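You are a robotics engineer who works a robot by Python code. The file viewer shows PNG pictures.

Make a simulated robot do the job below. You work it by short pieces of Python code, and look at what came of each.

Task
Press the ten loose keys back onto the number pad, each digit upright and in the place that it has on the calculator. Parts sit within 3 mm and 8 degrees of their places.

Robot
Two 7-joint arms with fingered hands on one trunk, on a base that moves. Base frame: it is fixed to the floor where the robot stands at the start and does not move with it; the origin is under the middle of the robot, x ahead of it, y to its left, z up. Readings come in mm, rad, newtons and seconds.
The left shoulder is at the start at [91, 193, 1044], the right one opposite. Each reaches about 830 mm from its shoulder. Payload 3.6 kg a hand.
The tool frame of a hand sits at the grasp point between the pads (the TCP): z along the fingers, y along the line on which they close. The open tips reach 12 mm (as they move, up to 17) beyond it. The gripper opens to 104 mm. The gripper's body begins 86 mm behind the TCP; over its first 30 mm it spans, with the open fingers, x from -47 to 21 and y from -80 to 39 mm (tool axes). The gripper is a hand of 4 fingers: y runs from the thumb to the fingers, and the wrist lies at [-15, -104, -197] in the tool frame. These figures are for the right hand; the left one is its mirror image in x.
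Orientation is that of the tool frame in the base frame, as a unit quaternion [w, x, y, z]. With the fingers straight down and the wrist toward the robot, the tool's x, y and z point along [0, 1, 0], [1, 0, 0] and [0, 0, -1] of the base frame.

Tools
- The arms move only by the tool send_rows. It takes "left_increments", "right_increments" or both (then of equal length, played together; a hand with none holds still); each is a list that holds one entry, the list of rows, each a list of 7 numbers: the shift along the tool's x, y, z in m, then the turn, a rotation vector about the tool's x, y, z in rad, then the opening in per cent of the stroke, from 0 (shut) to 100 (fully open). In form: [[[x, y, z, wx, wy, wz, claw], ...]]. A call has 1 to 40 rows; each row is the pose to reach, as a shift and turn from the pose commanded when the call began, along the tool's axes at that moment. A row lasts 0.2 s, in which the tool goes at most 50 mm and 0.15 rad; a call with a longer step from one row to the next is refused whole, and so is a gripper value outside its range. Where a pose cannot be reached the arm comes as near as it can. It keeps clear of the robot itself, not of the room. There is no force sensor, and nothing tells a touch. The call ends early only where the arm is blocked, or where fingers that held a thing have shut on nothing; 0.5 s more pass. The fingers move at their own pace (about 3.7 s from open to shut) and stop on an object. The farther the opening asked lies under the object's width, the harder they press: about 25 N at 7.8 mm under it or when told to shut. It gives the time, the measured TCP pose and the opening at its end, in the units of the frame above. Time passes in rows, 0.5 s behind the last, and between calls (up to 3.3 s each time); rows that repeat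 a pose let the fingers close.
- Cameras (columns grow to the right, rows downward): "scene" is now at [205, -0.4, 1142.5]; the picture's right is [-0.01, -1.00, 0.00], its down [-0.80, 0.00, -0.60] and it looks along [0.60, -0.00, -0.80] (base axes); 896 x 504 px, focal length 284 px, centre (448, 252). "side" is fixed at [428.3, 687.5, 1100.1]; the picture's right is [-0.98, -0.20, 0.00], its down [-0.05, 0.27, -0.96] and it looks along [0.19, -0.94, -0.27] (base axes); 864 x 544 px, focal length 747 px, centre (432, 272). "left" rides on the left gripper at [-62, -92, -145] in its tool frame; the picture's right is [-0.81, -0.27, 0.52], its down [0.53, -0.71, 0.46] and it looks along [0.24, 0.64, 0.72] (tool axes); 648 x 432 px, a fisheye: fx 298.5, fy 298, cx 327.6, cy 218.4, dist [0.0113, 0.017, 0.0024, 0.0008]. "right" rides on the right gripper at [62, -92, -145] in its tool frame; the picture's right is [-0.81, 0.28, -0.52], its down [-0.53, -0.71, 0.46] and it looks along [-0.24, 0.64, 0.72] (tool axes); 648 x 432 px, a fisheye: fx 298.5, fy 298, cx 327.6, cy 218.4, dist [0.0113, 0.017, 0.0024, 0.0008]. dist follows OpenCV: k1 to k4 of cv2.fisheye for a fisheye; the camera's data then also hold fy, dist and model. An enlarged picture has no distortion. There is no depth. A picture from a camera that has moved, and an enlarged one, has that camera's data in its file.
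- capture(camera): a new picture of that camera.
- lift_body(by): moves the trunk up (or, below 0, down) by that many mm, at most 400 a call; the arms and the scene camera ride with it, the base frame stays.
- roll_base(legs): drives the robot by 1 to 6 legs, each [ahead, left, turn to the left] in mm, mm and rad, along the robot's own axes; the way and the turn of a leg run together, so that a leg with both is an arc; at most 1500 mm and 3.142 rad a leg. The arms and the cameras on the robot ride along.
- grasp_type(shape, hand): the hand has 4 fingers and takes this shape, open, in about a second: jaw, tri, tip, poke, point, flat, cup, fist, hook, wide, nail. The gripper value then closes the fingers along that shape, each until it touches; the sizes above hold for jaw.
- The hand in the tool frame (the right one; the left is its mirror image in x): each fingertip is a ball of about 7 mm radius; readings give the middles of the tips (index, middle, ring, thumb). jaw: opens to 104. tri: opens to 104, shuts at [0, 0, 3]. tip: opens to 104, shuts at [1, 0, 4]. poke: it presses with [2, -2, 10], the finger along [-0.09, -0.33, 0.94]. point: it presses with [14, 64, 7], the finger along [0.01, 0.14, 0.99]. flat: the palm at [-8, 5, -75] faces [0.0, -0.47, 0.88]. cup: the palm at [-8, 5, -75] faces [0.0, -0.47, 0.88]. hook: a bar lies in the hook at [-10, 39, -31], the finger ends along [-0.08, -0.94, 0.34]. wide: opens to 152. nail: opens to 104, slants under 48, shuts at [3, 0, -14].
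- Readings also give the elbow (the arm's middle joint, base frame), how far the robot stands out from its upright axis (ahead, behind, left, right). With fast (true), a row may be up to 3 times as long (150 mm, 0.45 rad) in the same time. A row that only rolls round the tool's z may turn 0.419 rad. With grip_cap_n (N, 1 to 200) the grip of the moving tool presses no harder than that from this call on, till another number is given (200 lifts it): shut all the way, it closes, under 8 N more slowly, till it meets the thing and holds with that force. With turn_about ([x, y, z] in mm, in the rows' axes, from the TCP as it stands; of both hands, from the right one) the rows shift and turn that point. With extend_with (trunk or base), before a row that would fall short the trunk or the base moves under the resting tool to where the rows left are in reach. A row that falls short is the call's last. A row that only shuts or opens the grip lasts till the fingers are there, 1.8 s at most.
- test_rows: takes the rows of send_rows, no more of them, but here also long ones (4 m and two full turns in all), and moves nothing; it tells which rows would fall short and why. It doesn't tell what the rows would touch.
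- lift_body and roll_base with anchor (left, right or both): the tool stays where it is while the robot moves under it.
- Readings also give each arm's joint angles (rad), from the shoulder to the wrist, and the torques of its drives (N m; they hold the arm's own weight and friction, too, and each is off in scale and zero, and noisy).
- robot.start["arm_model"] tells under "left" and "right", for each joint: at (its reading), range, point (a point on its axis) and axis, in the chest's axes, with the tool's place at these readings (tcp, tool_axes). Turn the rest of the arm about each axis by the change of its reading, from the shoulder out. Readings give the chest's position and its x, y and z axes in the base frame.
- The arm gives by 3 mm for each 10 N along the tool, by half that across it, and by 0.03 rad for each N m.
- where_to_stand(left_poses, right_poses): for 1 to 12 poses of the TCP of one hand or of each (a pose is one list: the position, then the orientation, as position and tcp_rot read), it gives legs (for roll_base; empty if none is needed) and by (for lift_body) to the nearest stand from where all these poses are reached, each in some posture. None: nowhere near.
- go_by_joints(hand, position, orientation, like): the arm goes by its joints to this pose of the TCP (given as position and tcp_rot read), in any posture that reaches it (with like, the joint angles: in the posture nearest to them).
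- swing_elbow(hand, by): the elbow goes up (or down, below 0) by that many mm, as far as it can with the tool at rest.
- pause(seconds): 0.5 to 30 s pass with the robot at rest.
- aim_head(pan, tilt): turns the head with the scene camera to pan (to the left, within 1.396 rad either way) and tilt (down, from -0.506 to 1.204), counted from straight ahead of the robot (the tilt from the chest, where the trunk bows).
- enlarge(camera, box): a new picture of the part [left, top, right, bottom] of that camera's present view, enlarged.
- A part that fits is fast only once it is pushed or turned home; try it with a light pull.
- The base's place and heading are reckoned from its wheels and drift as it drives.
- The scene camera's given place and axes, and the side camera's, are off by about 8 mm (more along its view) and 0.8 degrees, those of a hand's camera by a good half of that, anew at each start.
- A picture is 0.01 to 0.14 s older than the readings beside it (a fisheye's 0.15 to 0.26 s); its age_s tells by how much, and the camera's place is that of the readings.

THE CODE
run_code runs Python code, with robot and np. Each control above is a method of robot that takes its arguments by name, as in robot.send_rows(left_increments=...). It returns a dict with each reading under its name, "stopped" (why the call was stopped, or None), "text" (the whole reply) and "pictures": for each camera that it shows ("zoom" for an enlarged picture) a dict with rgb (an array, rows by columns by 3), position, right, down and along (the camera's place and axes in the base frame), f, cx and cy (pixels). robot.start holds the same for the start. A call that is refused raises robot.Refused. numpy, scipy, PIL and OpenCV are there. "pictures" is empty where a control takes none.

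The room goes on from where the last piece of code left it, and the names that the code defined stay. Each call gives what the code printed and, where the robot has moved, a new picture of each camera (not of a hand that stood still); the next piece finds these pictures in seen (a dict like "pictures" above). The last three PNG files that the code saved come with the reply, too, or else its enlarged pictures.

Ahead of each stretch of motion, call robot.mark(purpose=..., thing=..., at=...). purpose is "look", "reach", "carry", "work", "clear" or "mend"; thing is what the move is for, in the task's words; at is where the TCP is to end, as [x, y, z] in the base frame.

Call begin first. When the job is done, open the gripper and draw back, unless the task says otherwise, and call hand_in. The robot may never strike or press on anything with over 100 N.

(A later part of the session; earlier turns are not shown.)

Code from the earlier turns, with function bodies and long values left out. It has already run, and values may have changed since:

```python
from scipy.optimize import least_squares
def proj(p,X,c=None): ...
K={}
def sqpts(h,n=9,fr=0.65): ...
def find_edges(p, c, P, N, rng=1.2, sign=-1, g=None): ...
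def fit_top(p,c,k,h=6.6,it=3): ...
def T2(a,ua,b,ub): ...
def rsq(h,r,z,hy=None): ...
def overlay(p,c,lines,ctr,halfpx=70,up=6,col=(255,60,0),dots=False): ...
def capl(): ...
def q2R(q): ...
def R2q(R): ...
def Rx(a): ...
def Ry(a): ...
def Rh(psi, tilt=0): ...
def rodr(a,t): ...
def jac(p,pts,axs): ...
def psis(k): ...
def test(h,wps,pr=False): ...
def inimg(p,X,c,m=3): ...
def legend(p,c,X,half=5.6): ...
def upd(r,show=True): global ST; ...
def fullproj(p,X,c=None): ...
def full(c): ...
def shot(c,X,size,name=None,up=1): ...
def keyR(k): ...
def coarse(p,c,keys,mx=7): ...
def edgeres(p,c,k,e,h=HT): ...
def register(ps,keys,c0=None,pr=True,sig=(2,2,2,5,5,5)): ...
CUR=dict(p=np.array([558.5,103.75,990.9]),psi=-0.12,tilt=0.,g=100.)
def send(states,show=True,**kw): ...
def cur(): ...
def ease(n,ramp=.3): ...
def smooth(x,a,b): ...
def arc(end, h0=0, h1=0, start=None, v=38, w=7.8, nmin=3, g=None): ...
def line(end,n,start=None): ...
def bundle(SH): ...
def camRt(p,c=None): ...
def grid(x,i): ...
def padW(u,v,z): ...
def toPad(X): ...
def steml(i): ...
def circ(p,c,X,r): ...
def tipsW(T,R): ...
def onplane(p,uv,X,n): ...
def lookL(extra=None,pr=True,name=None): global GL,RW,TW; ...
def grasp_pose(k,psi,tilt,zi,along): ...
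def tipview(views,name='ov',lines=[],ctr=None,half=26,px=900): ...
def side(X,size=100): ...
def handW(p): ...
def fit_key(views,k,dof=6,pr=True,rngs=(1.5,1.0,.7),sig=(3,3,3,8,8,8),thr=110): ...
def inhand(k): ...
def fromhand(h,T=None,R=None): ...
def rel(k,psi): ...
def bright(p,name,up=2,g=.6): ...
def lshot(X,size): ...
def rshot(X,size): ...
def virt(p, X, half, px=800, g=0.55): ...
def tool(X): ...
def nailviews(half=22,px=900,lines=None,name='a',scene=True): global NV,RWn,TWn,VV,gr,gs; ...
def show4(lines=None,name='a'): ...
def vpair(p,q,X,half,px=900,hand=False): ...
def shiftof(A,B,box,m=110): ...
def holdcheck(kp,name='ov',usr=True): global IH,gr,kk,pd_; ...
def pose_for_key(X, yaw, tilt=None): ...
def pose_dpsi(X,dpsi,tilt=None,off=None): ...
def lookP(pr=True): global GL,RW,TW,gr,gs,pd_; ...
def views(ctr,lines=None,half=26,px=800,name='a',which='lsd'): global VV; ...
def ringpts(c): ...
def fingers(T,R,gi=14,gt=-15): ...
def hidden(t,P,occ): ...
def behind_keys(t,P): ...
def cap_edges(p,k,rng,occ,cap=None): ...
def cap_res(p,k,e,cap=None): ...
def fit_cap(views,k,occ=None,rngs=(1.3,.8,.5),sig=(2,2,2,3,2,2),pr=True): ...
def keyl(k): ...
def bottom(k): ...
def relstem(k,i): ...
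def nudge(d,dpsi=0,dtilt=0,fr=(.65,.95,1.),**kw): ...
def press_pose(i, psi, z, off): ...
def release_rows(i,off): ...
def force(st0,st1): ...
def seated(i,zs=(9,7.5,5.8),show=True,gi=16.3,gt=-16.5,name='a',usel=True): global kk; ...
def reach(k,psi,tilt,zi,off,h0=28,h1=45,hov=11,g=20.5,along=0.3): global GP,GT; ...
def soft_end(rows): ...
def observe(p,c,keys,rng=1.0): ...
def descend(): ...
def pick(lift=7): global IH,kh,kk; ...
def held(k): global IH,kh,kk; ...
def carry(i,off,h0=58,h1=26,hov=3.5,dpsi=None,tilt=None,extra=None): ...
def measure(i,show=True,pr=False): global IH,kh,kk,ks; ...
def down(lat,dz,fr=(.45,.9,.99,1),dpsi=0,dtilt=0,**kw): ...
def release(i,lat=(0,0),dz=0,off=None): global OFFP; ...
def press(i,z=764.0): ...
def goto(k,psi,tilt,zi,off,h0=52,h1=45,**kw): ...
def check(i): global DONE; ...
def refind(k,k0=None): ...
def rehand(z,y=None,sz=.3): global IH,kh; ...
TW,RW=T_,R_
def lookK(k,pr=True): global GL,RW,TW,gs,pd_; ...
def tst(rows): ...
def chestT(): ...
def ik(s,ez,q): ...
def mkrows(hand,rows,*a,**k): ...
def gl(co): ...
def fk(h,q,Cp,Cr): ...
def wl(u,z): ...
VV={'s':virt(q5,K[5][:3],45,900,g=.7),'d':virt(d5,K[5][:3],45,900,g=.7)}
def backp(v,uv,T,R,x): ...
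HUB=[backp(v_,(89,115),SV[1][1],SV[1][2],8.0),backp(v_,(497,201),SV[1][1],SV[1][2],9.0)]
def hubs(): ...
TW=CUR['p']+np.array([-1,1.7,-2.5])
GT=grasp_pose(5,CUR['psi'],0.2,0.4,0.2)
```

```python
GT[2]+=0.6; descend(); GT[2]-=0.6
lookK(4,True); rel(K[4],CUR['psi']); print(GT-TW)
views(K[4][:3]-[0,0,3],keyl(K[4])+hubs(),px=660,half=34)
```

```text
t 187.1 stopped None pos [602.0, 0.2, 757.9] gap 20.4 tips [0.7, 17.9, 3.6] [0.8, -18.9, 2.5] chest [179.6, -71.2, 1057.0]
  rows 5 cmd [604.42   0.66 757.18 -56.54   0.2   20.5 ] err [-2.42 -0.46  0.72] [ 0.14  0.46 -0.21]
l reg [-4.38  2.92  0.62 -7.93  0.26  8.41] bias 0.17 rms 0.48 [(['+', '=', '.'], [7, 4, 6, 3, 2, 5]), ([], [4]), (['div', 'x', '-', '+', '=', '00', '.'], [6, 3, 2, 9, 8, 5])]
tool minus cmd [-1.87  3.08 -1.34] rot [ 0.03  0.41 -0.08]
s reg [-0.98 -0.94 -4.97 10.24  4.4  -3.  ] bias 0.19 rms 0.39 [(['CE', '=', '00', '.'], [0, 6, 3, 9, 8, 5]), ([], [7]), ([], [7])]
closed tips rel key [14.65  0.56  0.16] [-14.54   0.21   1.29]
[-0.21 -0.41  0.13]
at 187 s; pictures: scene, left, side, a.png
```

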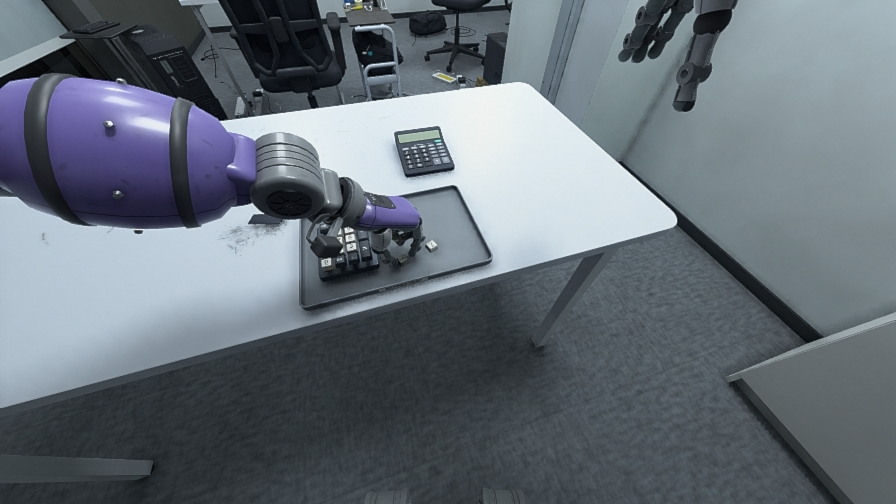

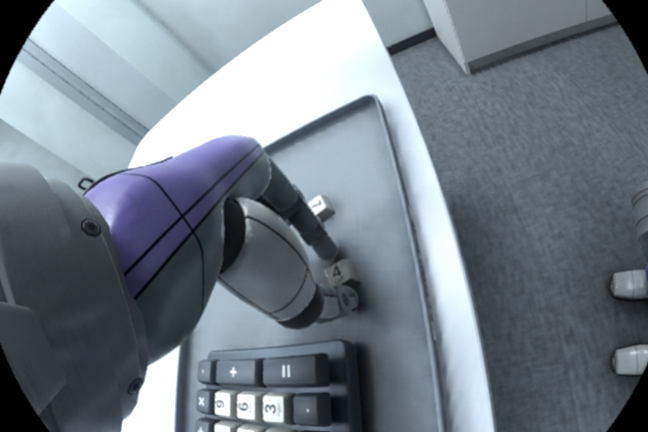

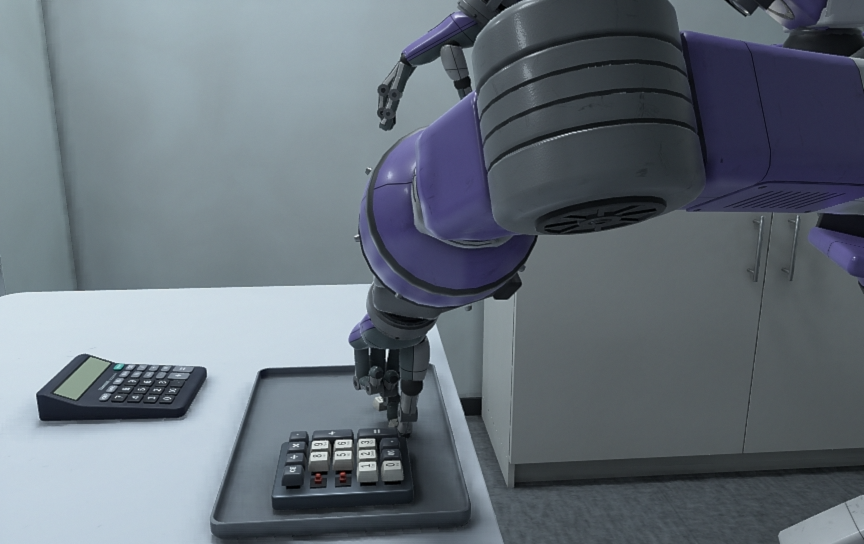

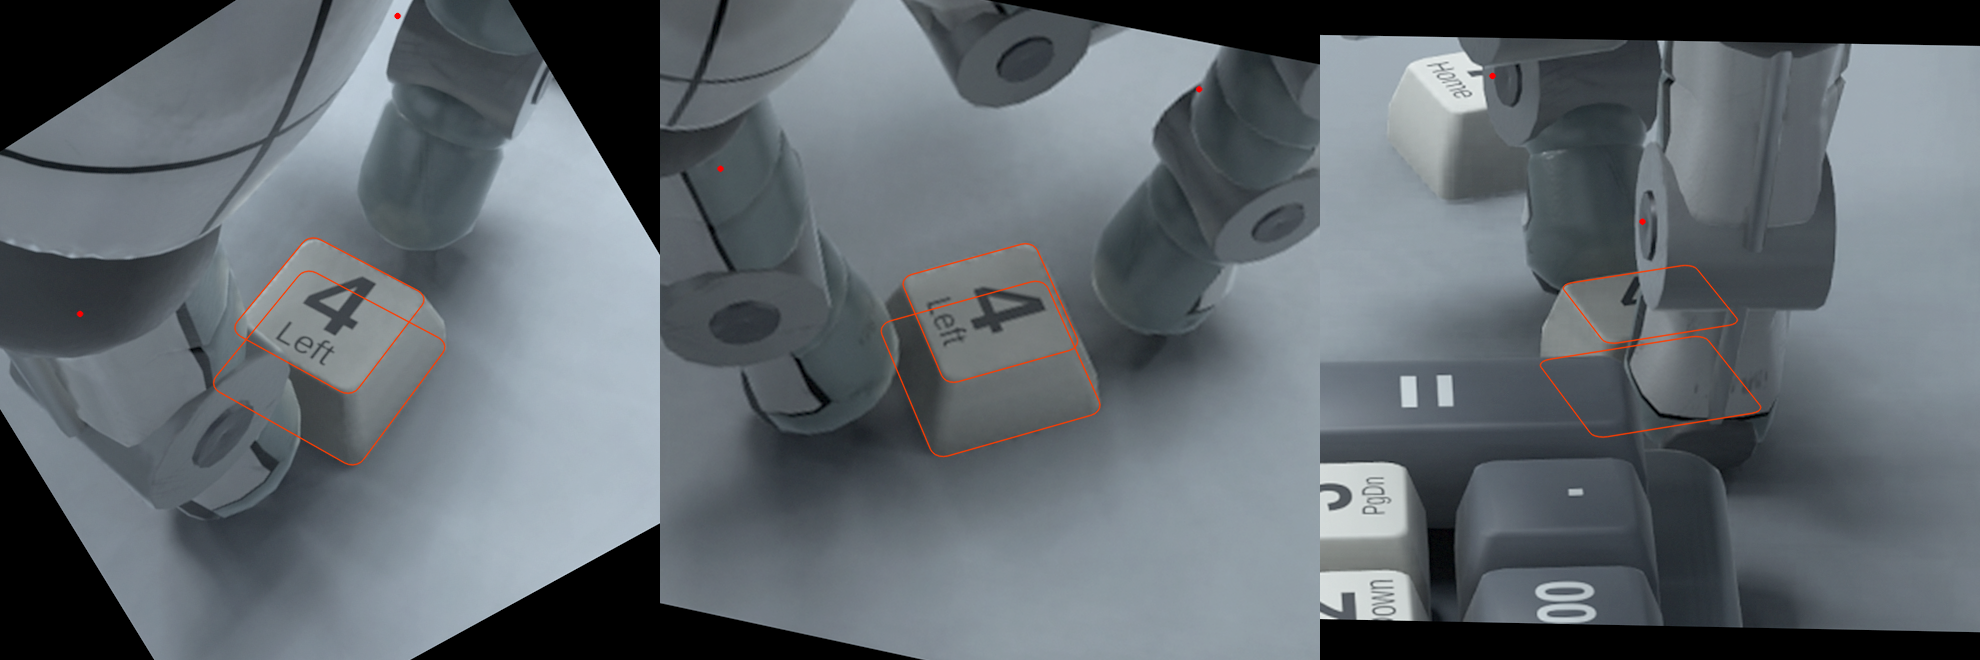

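```python
pick()
```

```text
t 188.9 stopped None pos [602.3, -0.4, 763.7] gap 13.3 tips [-0.7, 14.2, 4.4] [-0.5, -14.3, 2.4] chest [179.6, -71.2, 1057.0]
  rows 7 cmd [604.2    0.25 764.31 -56.54   0.2    0.  ] err [-1.9  -0.65 -0.61] [ 0.14  0.46 -0.21]
tool minus cmd [-2.78  2.57 -2.45] rot [ 0.02  0.36 -0.12]
planned in hand [ 0.02 -0.28  4.3 ]
score 53 key [603.01   1.92 758.69 -57.07  -0.95   1.64] in hand [0.85 1.65 3.15]
closed tips rel key [12.94 -0.68 -0.84] [-16.25  -1.01   0.27]
at 189 s; pictures: scene, left, side, a.png
```

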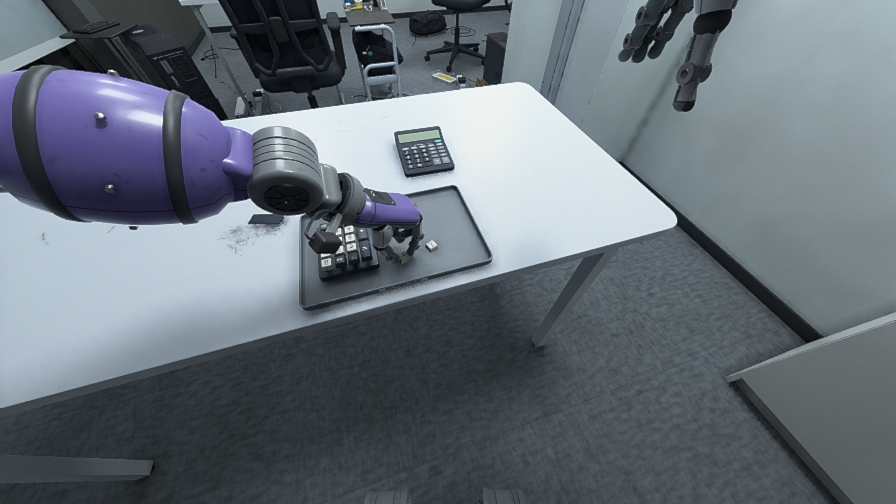

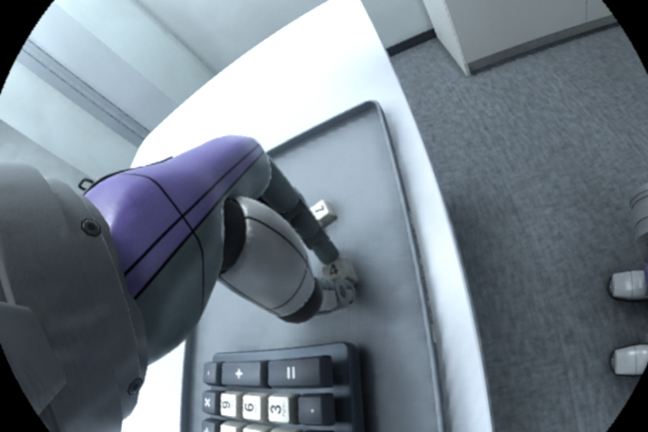

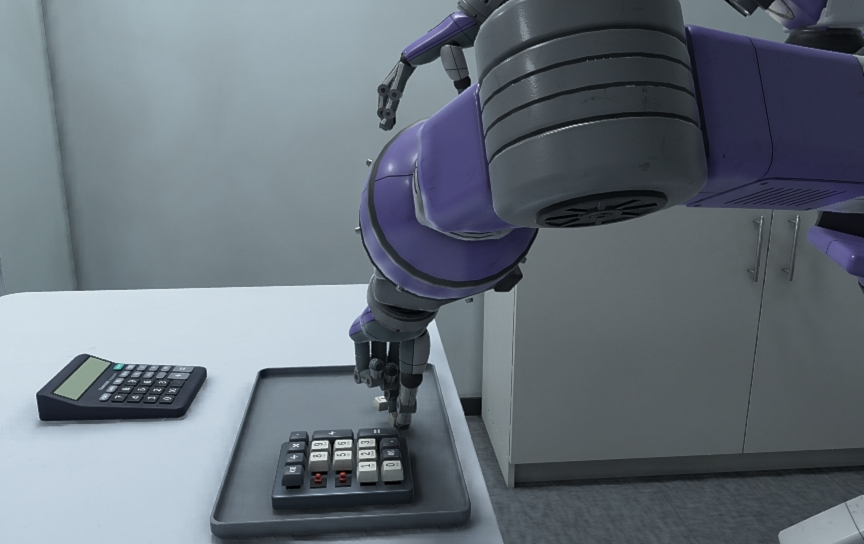

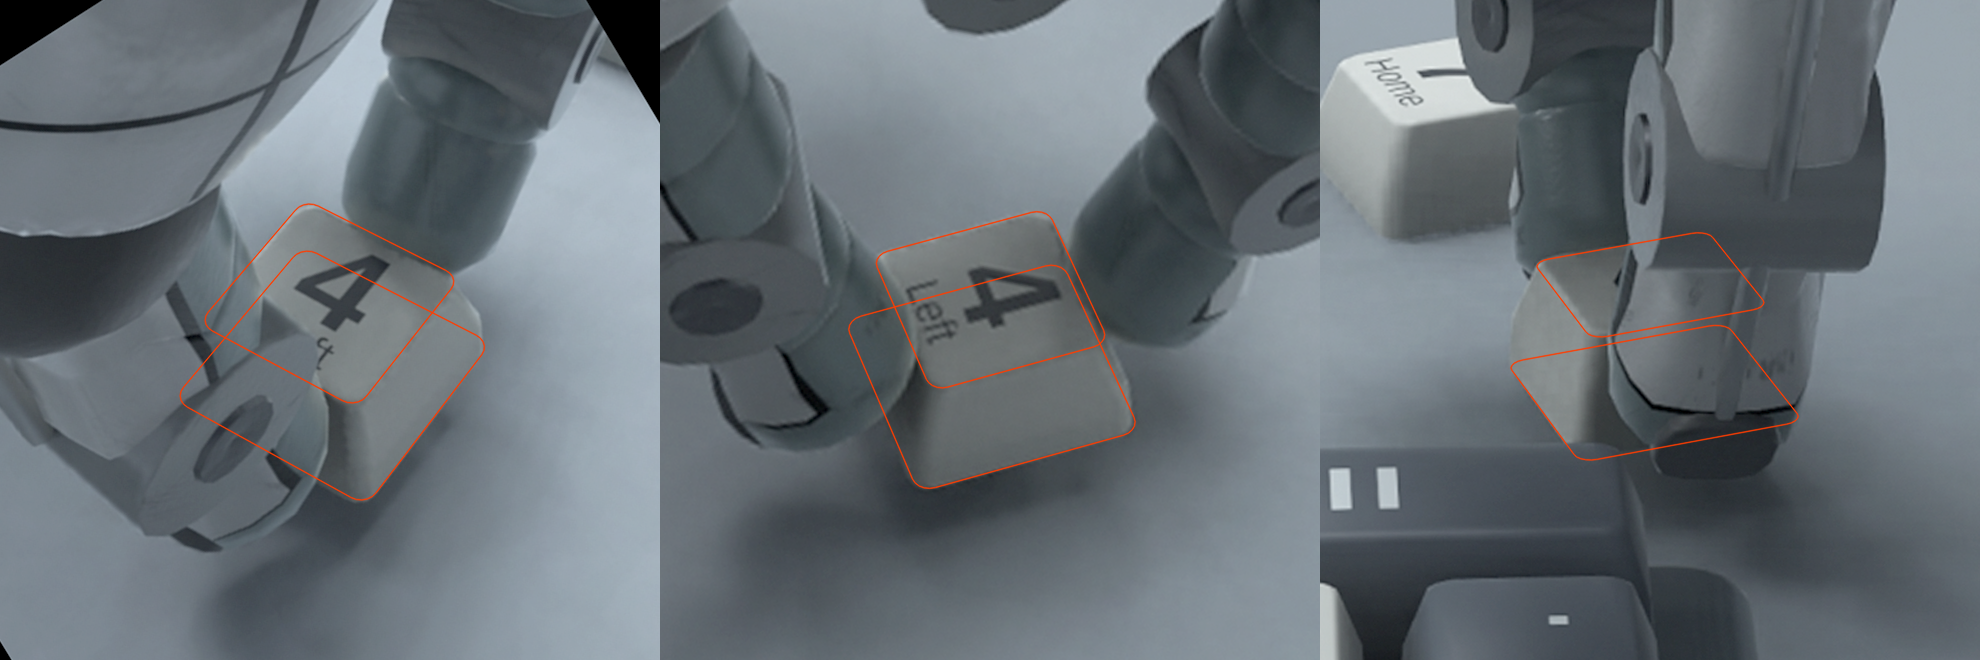

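```python
rehand(4.3)
carry(4,np.array([-1.5,2.5,-1.1]),h0=58,h1=34,hov=5.6,tilt=6.5)
```

```text
in hand [1.21 1.38 3.75] [603.16   2.34 758.09 -57.71  -3.64   2.06] 24
16 rows, lowest over the pad 802.4840804674873 every row is in reach
t 192.2 stopped None pos [620.6, 131.9, 786.9] gap 13.4 tips [-0.7, 14.2, 4.4] [-0.5, -14.3, 2.4] chest [180.5, -71.9, 1057.0]
  rows 16 cmd [620.66 132.22 785.97  18.36   6.5    0.  ] err [-0.06 -0.32  0.93] [ 0.26  0.19 -0.37]
cap [620.77 135.67 781.37  17.56  -2.02   5.57] n [52, 20] res 0.30
cap [620.74 135.88 781.55  17.81  -2.66   5.19] n [30, 53, 20] res 0.32
tool-cmd [-0.93  2.29 -0.55] in hand [1.06 1.73 3.59]
  hand bottom rel stem [ 0.79 -0.21  6.34] yaw 0.6 tilt (about u, v) [-2.35  4.78]
  fixed bottom rel stem [ 0.65 -0.19  6.04] yaw 0.6 tilt (about u, v) [-0.31  5.91]
  all bottom rel stem [ 0.71 -0.1   6.22] yaw 0.8 tilt (about u, v) [-1.03  5.74]
  lowest z: index 772.5 thumb 775.7
at 192 s; pictures: scene, left, side, a.png
```

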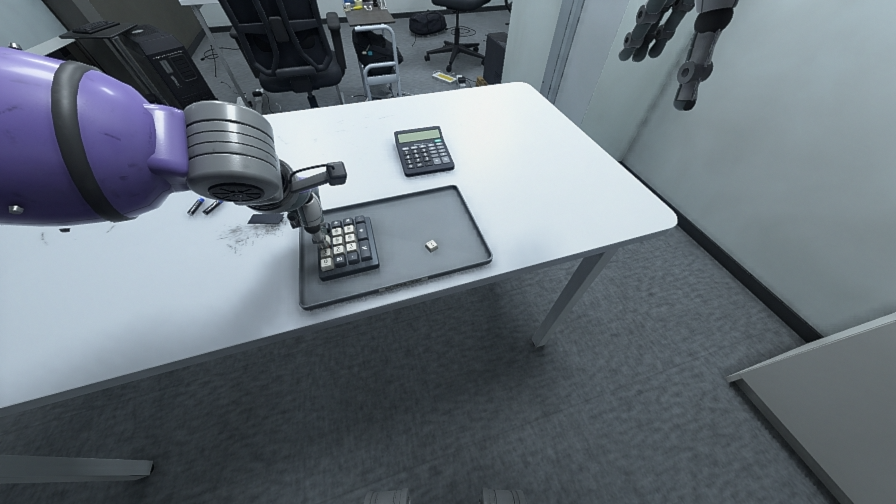

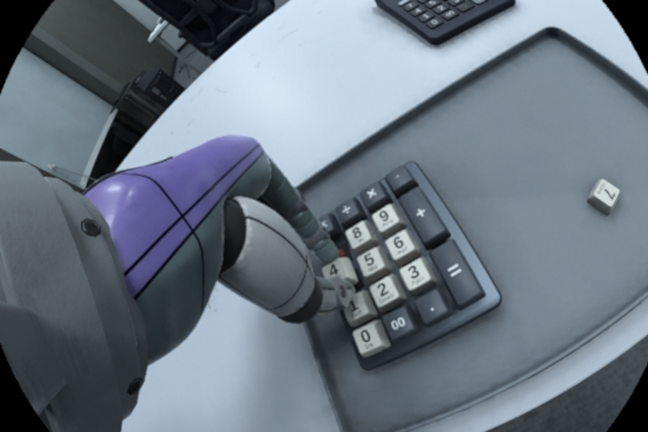

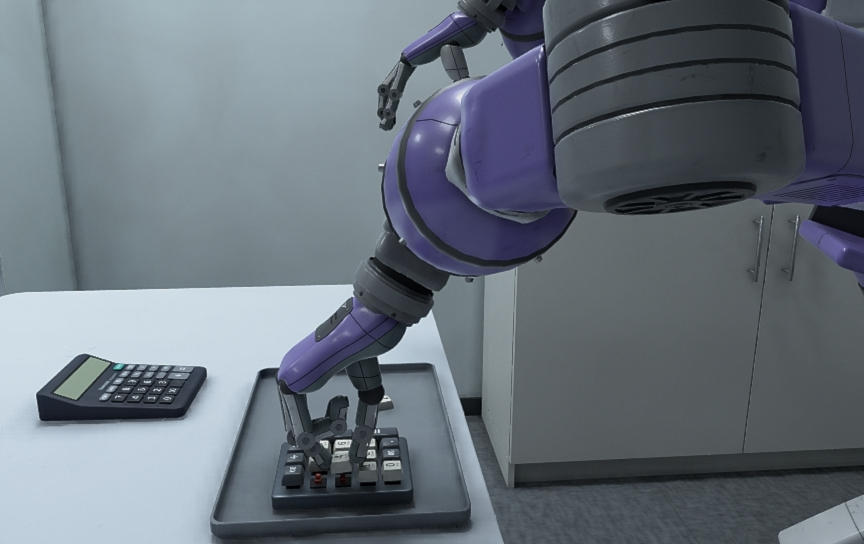

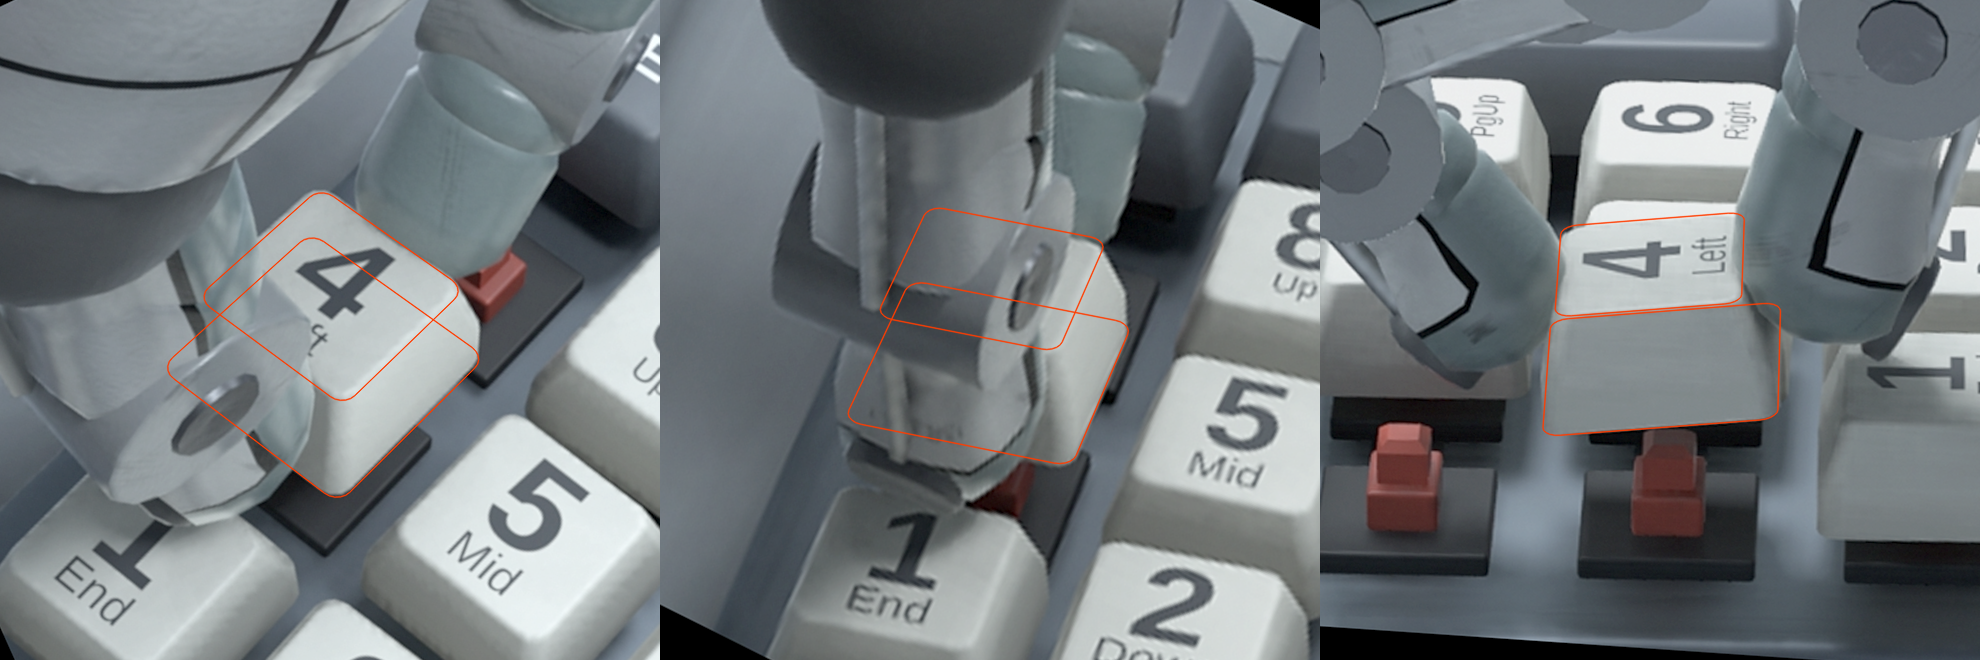

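```python
down([-0.8,0.0],4.0,dpsi=-0.5); measure(4)
```

```text
t 193.1 stopped None pos [619.7, 130.5, 781.5] gap 13.4 tips [-0.7, 14.2, 4.4] [-0.5, -14.3, 2.4] chest [180.5, -72.0, 1057.0]
  rows 4 cmd [619.88 131.99 781.97  17.86   6.5    0.  ] err [-0.18 -1.49 -0.47] [ 0.4   0.2  -0.29]
cap [619.27 135.52 777.91  17.2   -2.57   5.2 ] n [59, 20] res 0.21
cap [619.3  135.37 777.71  16.99  -1.24   5.57] n [39, 54, 20] res 0.28
tool-cmd [-1.43  2.54 -1.28] in hand [0.75 1.63 3.56]
  hand bottom rel stem [-0.61  0.29  1.64] yaw -0.0 tilt (about u, v) [0.34 5.35]
  fixed bottom rel stem [-0.8   0.    2.58] yaw 0.2 tilt (about u, v) [-0.94  5.72]
  all bottom rel stem [-0.81  0.08  2.38] yaw 0.0 tilt (about u, v) [0.44 5.69]
  lowest z: index 767.7 thumb 771.1
at 193 s; pictures: scene, left, side, a.png
```

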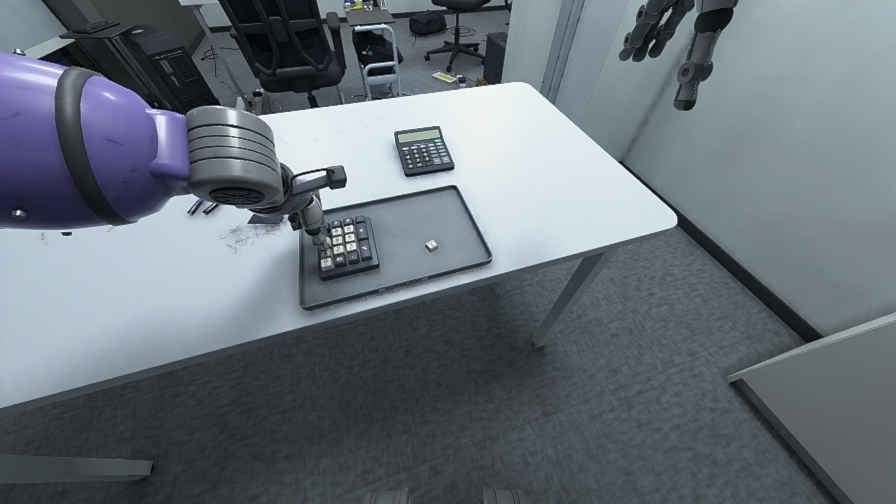

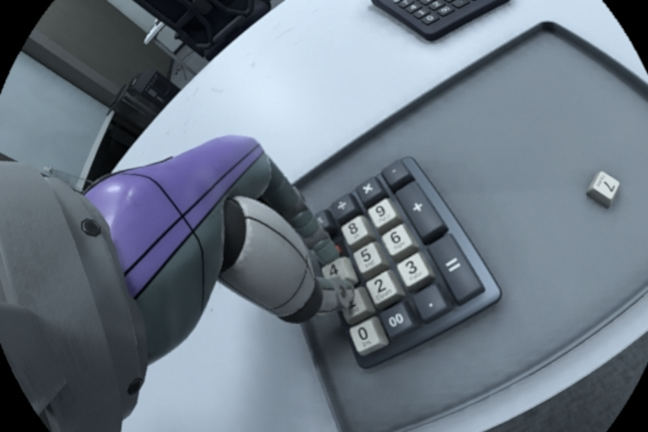

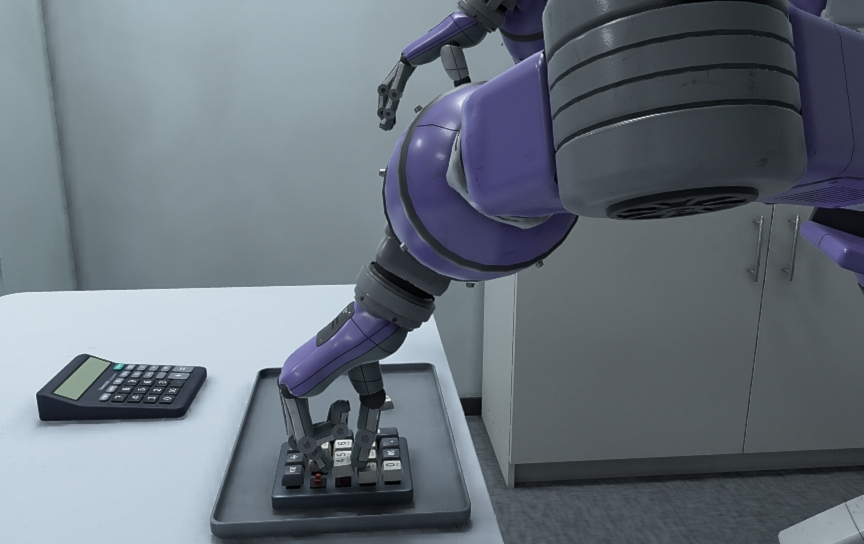

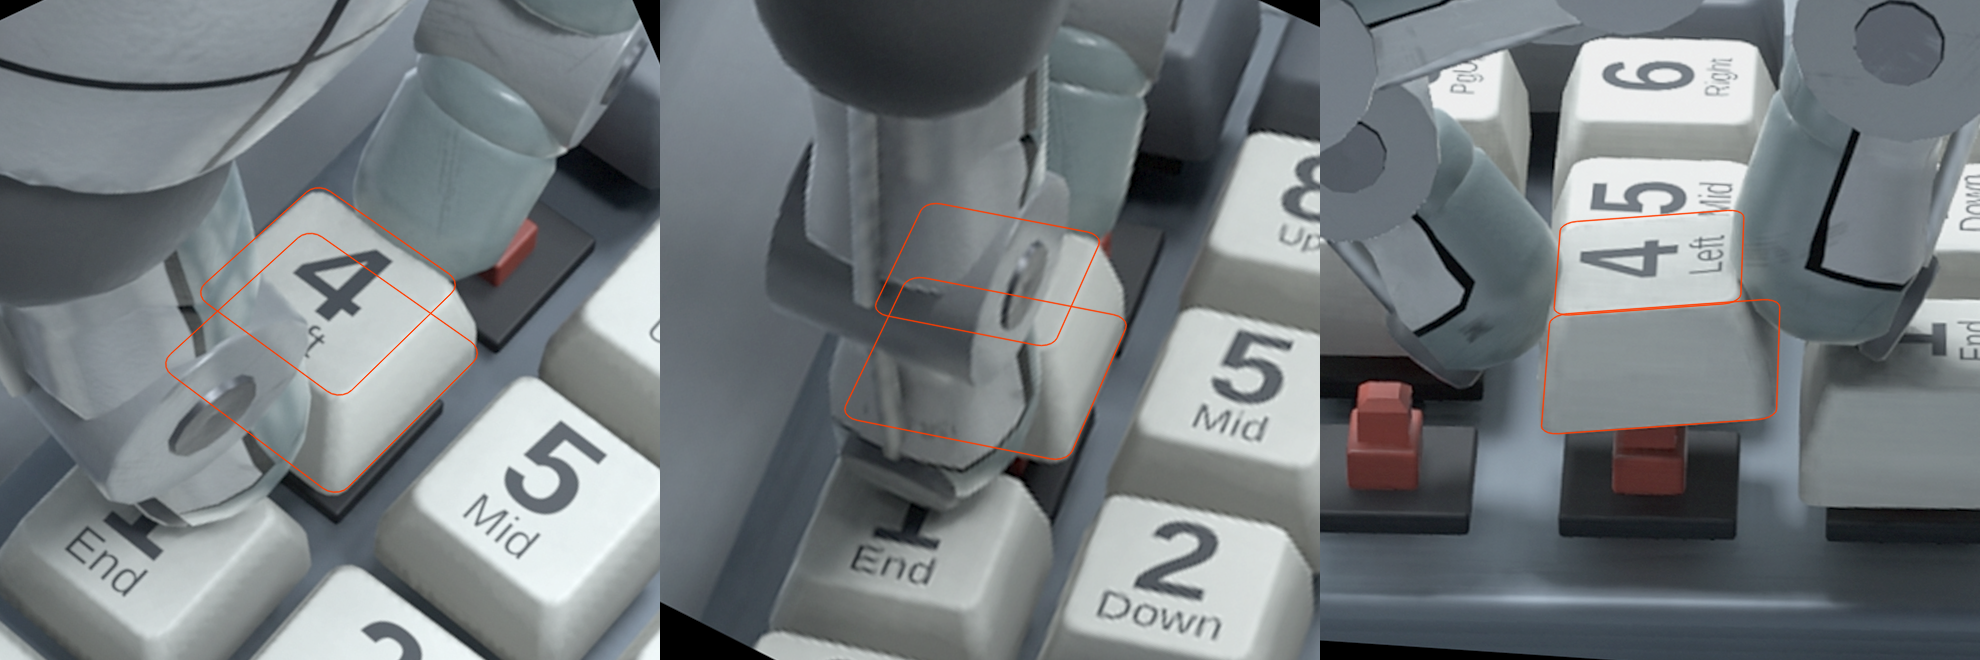

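```python
release(4,(0.42,-0.1),0.2,off=np.array([-1.3,2.5,-1.0]))
```

```text
t 195.9 stopped None pos [602.7, 127.3, 791.3] gap 16.9 tips [0.2, 16.6, 4.5] [0.6, -17.0, 2.7] chest [180.6, -71.9, 1057.0]
  rows 10 cmd [605.22 127.7  792.33  17.86   8.    17.5 ] err [-2.52 -0.4  -1.03] [ 0.43 -0.06 -0.2 ]
key 4 score 90 bottom rel stem [-0.18  0.02 -2.56] top z 772.81 yaw -0.1 tilt [ 0.43 -0.22] tool-cmd [-1.22  2.94 -1.67]
at 196 s; pictures: scene, left, side, a.png
```

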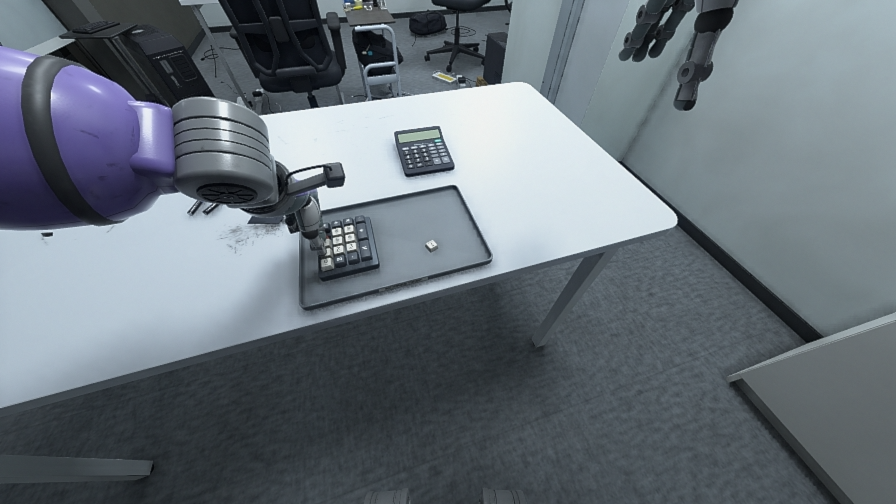

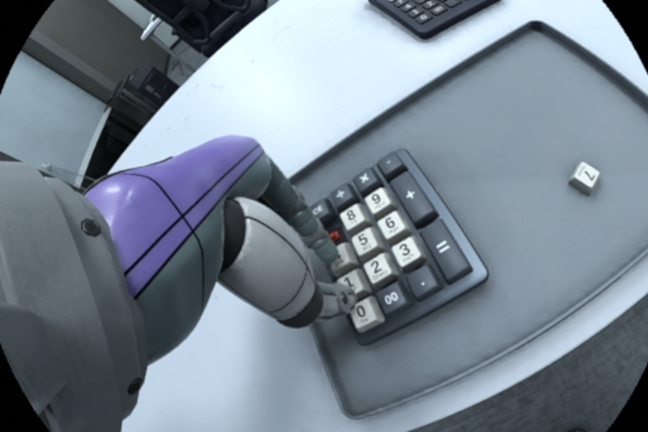

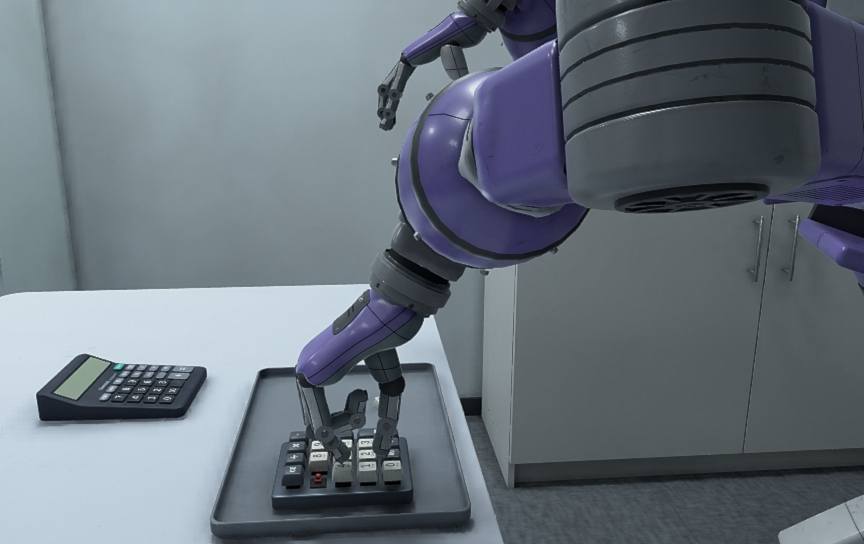

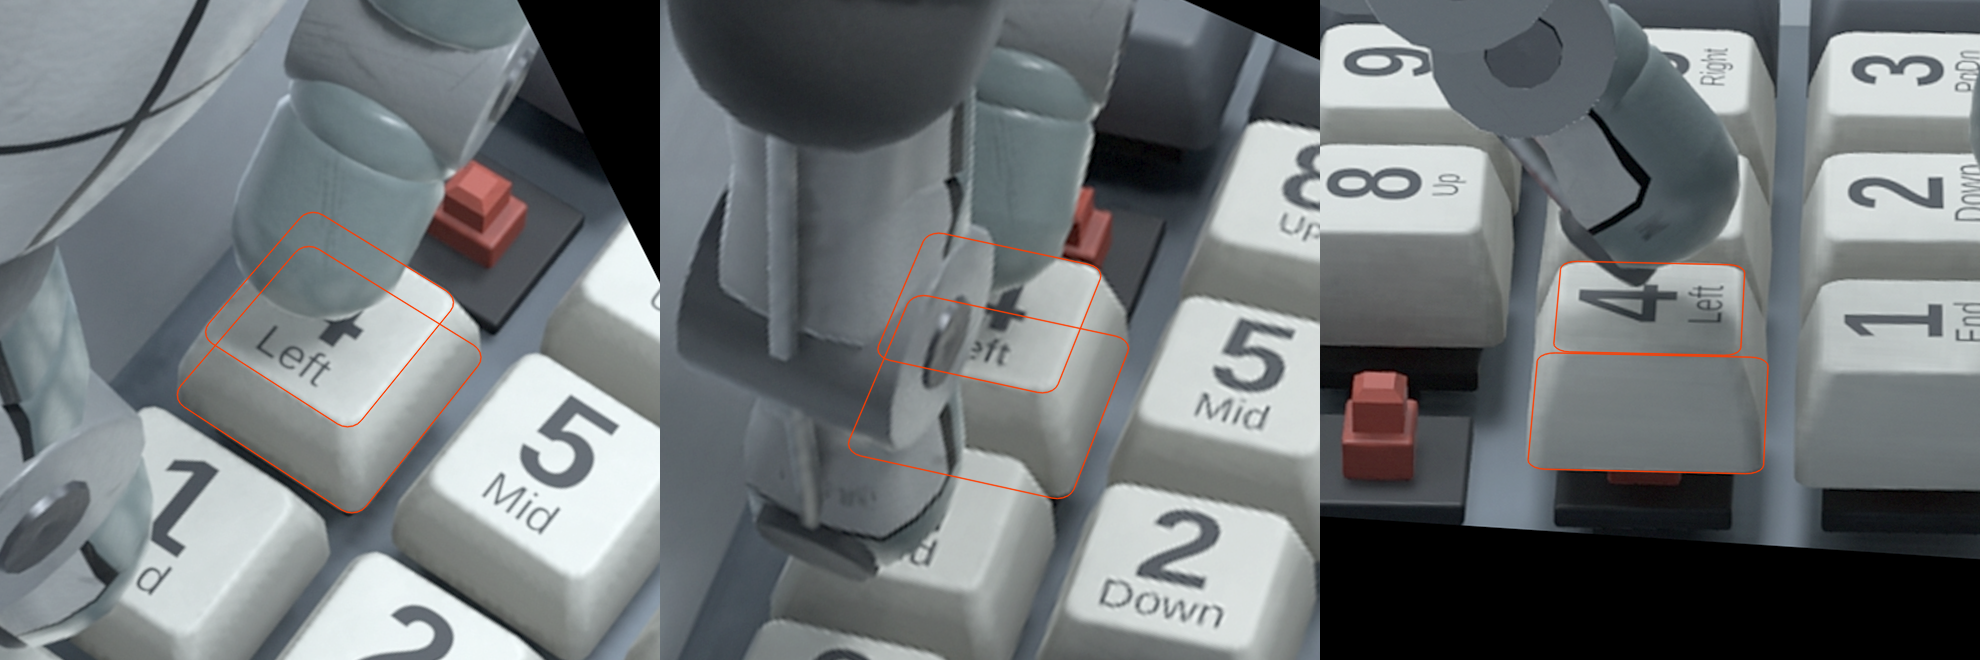

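```python
OFFP=np.array([-1.3,3.0,-1.2])
if press(4):
    goto(7,psis(7)[0],0.2,0.45,np.array([-1.8,2.5,-1.3]),h0=55,h1=48)
    check(4)
    views(K[7][:3],keyl(K[7]),px=660,half=34)
```

```text
t 197.1 stopped None pos [605.5, 127.3, 785.0] gap 18.2 tips [-1.2, 14.3, 3.5] [0.6, -17.0, 2.7] chest [180.3, -71.0, 1057.1]
  rows 5 cmd [605.22 127.2  779.03  17.86   8.    17.5 ] err [0.28 0.1  5.97] [ 0.53 -0.7  -0.2 ]
force [-0.61  3.72 10.8 ]
key 4 score 76 bottom rel stem [ 0.09  0.04 -5.8 ] top z 769.57 yaw -0.6 tilt [ 1.91 -0.17] tool-cmd [0.3  3.36 3.12]
thumb lowest 772.9
16 rows, lowest over the pad 804.4529727105864 every row is in reach
t 200.6 stopped None pos [632.7, -48.1, 768.0] gap 22.4 tips [-0.3, 17.5, 3.6] [0.9, -18.5, 2.9] chest [179.3, -71.4, 1056.5]
  rows 16 cmd [634.43 -48.6  768.37 -53.6    0.2   20.5 ] err [-1.73  0.5  -0.37] [-0.01  0.17 -0.14]
tool minus cmd [-2.42  2.32 -2.8 ] rot [ 0.02  0.06 -0.05]
closed tips rel key [14.68 -0.42  9.93] [-14.52  -0.8   10.96]
cap [619.22 135.3  771.58  16.57   0.06  -0.17] n [88, 67] res 0.28
key 4 rests at [ 0.07 -0.04 -3.8 ] top z 771.58 yaw -0.4
at 201 s; pictures: scene, left, side, p.png, a.png
```

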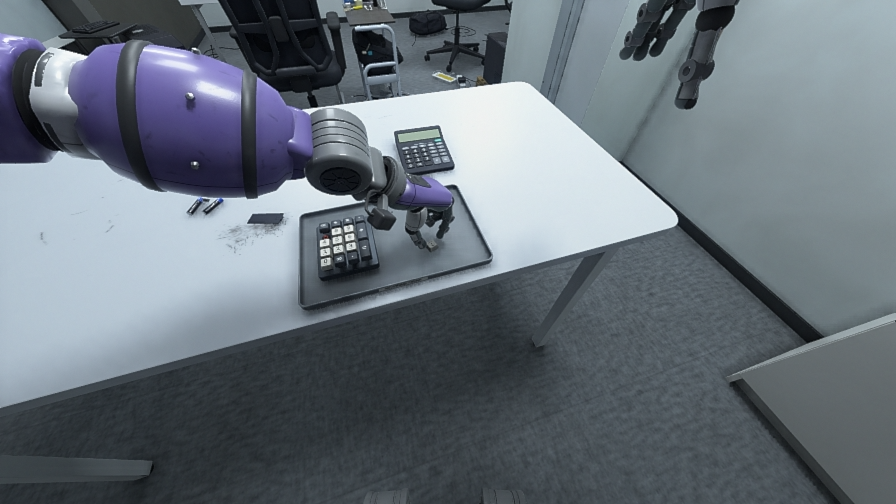

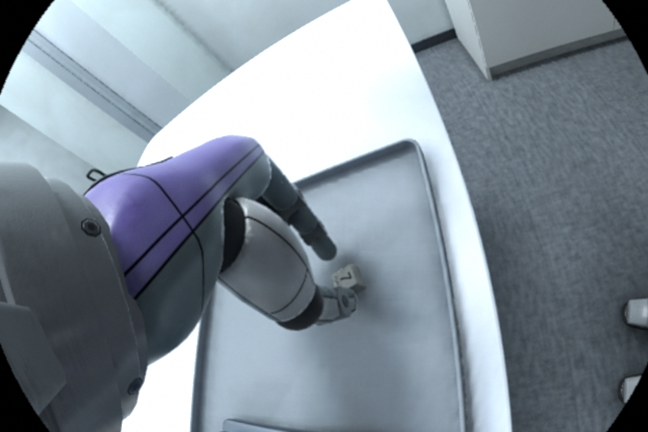

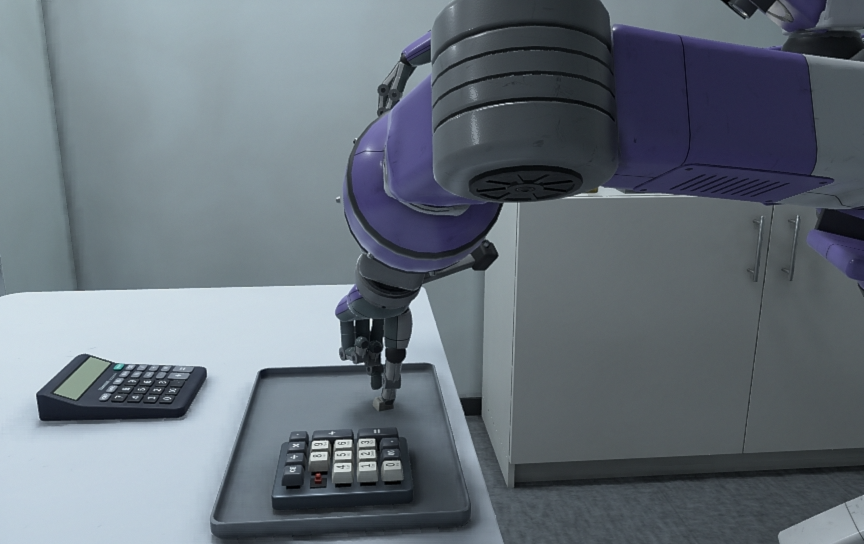

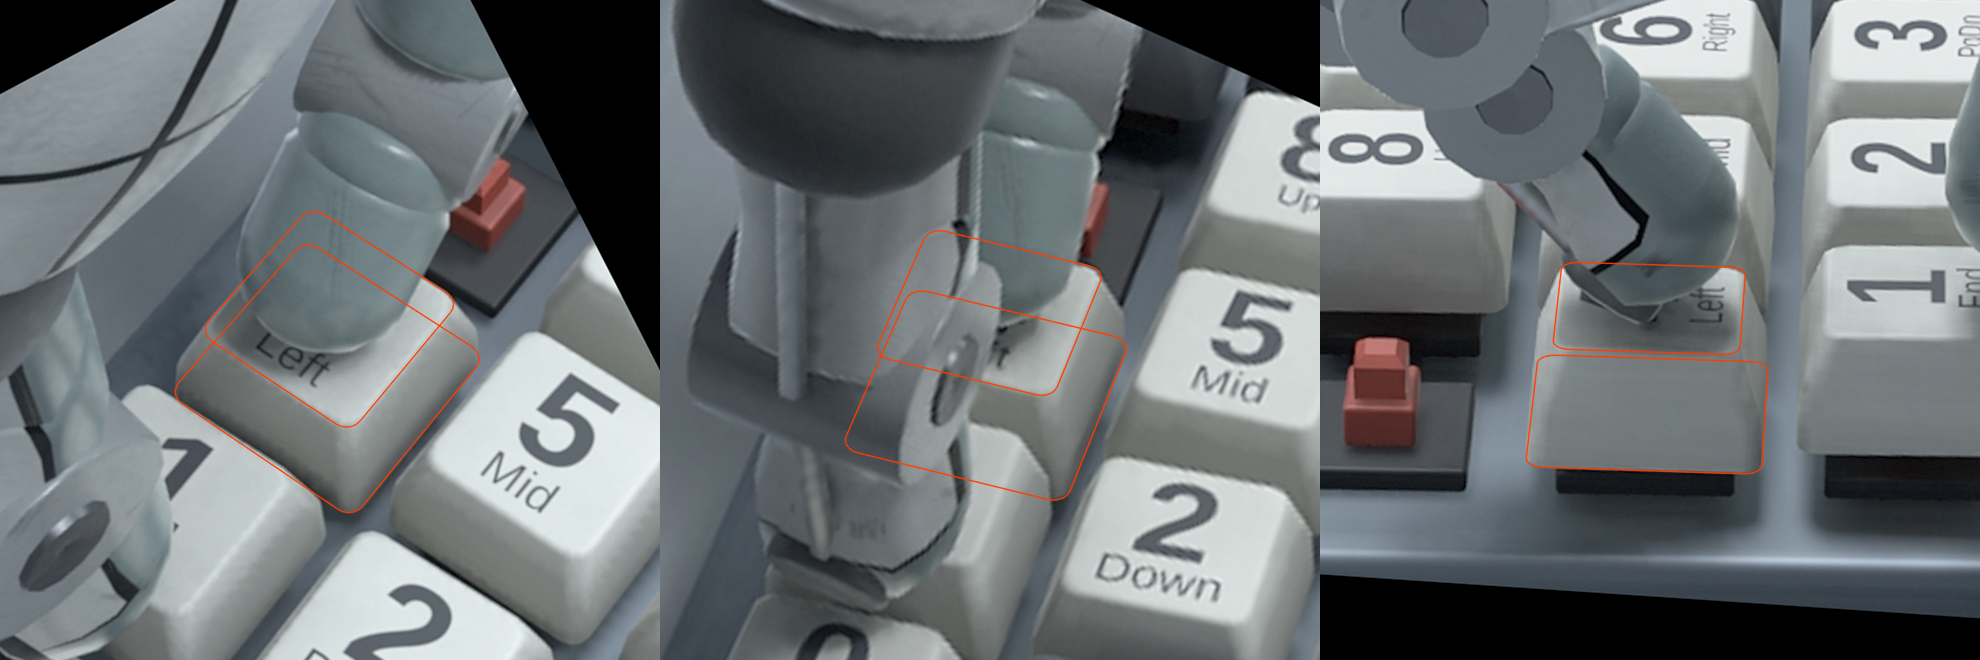

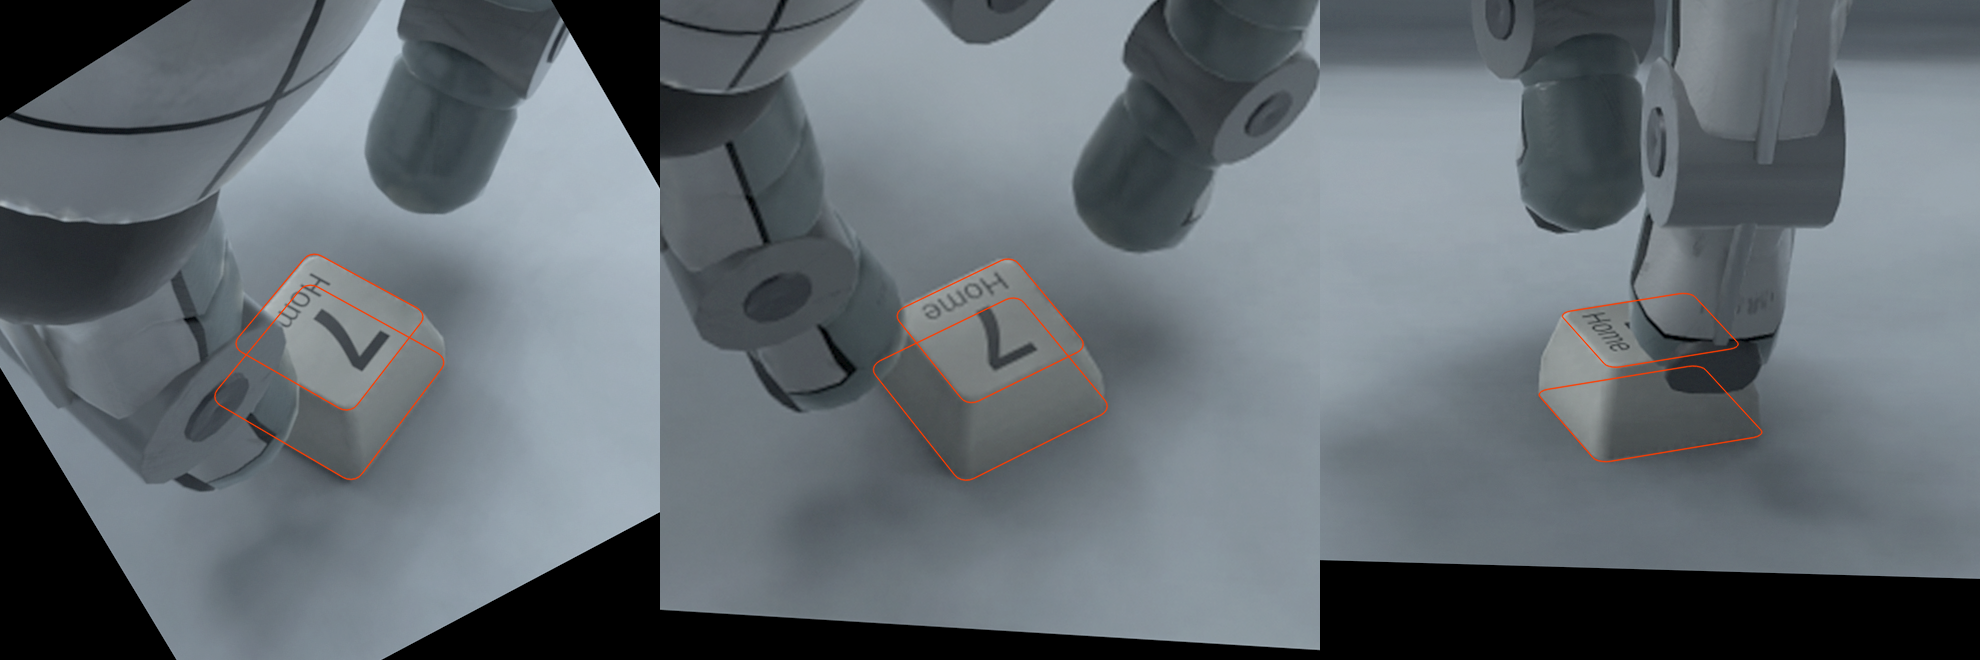

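```python
def fixdepth(ti,tt):
    global TW
    cam=camRt(GL[1],GL[1]['c'])[1];ray=(cam-K[7][:3]);ray/=np.linalg.norm(ray)
    def r(s): return np.r_[(proj(VV['d'],(TW+ray*s[0]+RW@HUB[0])[None])[0]-ti)*.5,proj(VV['d'],(TW+ray*s[0]+RW@HUB[1])[None])[0]-tt]
    o=least_squares(r,[0.]);print('shift',o.x,'res',o.fun);TW=TW+ray*o.x[0];print('tool-cmd',TW-CUR['p']);rel(K[7],CUR['psi'])
fixdepth((164,8),(331,140))
assert -2.3<(TW-CUR['p'])[2]<-0.3
GT[2]+=0.35; descend(); GT[2]-=0.35
lookK(7,True); rel(K[7],CUR['psi']); print(GT-TW)
views(K[7][:3]-[0,0,3],keyl(K[7])+hubs(),px=660,half=34)
```

```text
shift [0.03] res [ 6.02  5.59 10.21  6.56]
tool-cmd [-2.44  2.32 -2.77]
closed tips rel key [14.66 -0.43  9.96] [-14.54  -0.81  10.99]
Traceback (most recent call last):
  File "code116", line 7, in <module>
    assert -2.3<(TW-CUR['p'])[2]<-0.3
           ^^^^^^^^^^^^^^^^^^^^^^^^^^
AssertionError
at 201 s; pictures: none, as the robot has not moved
```

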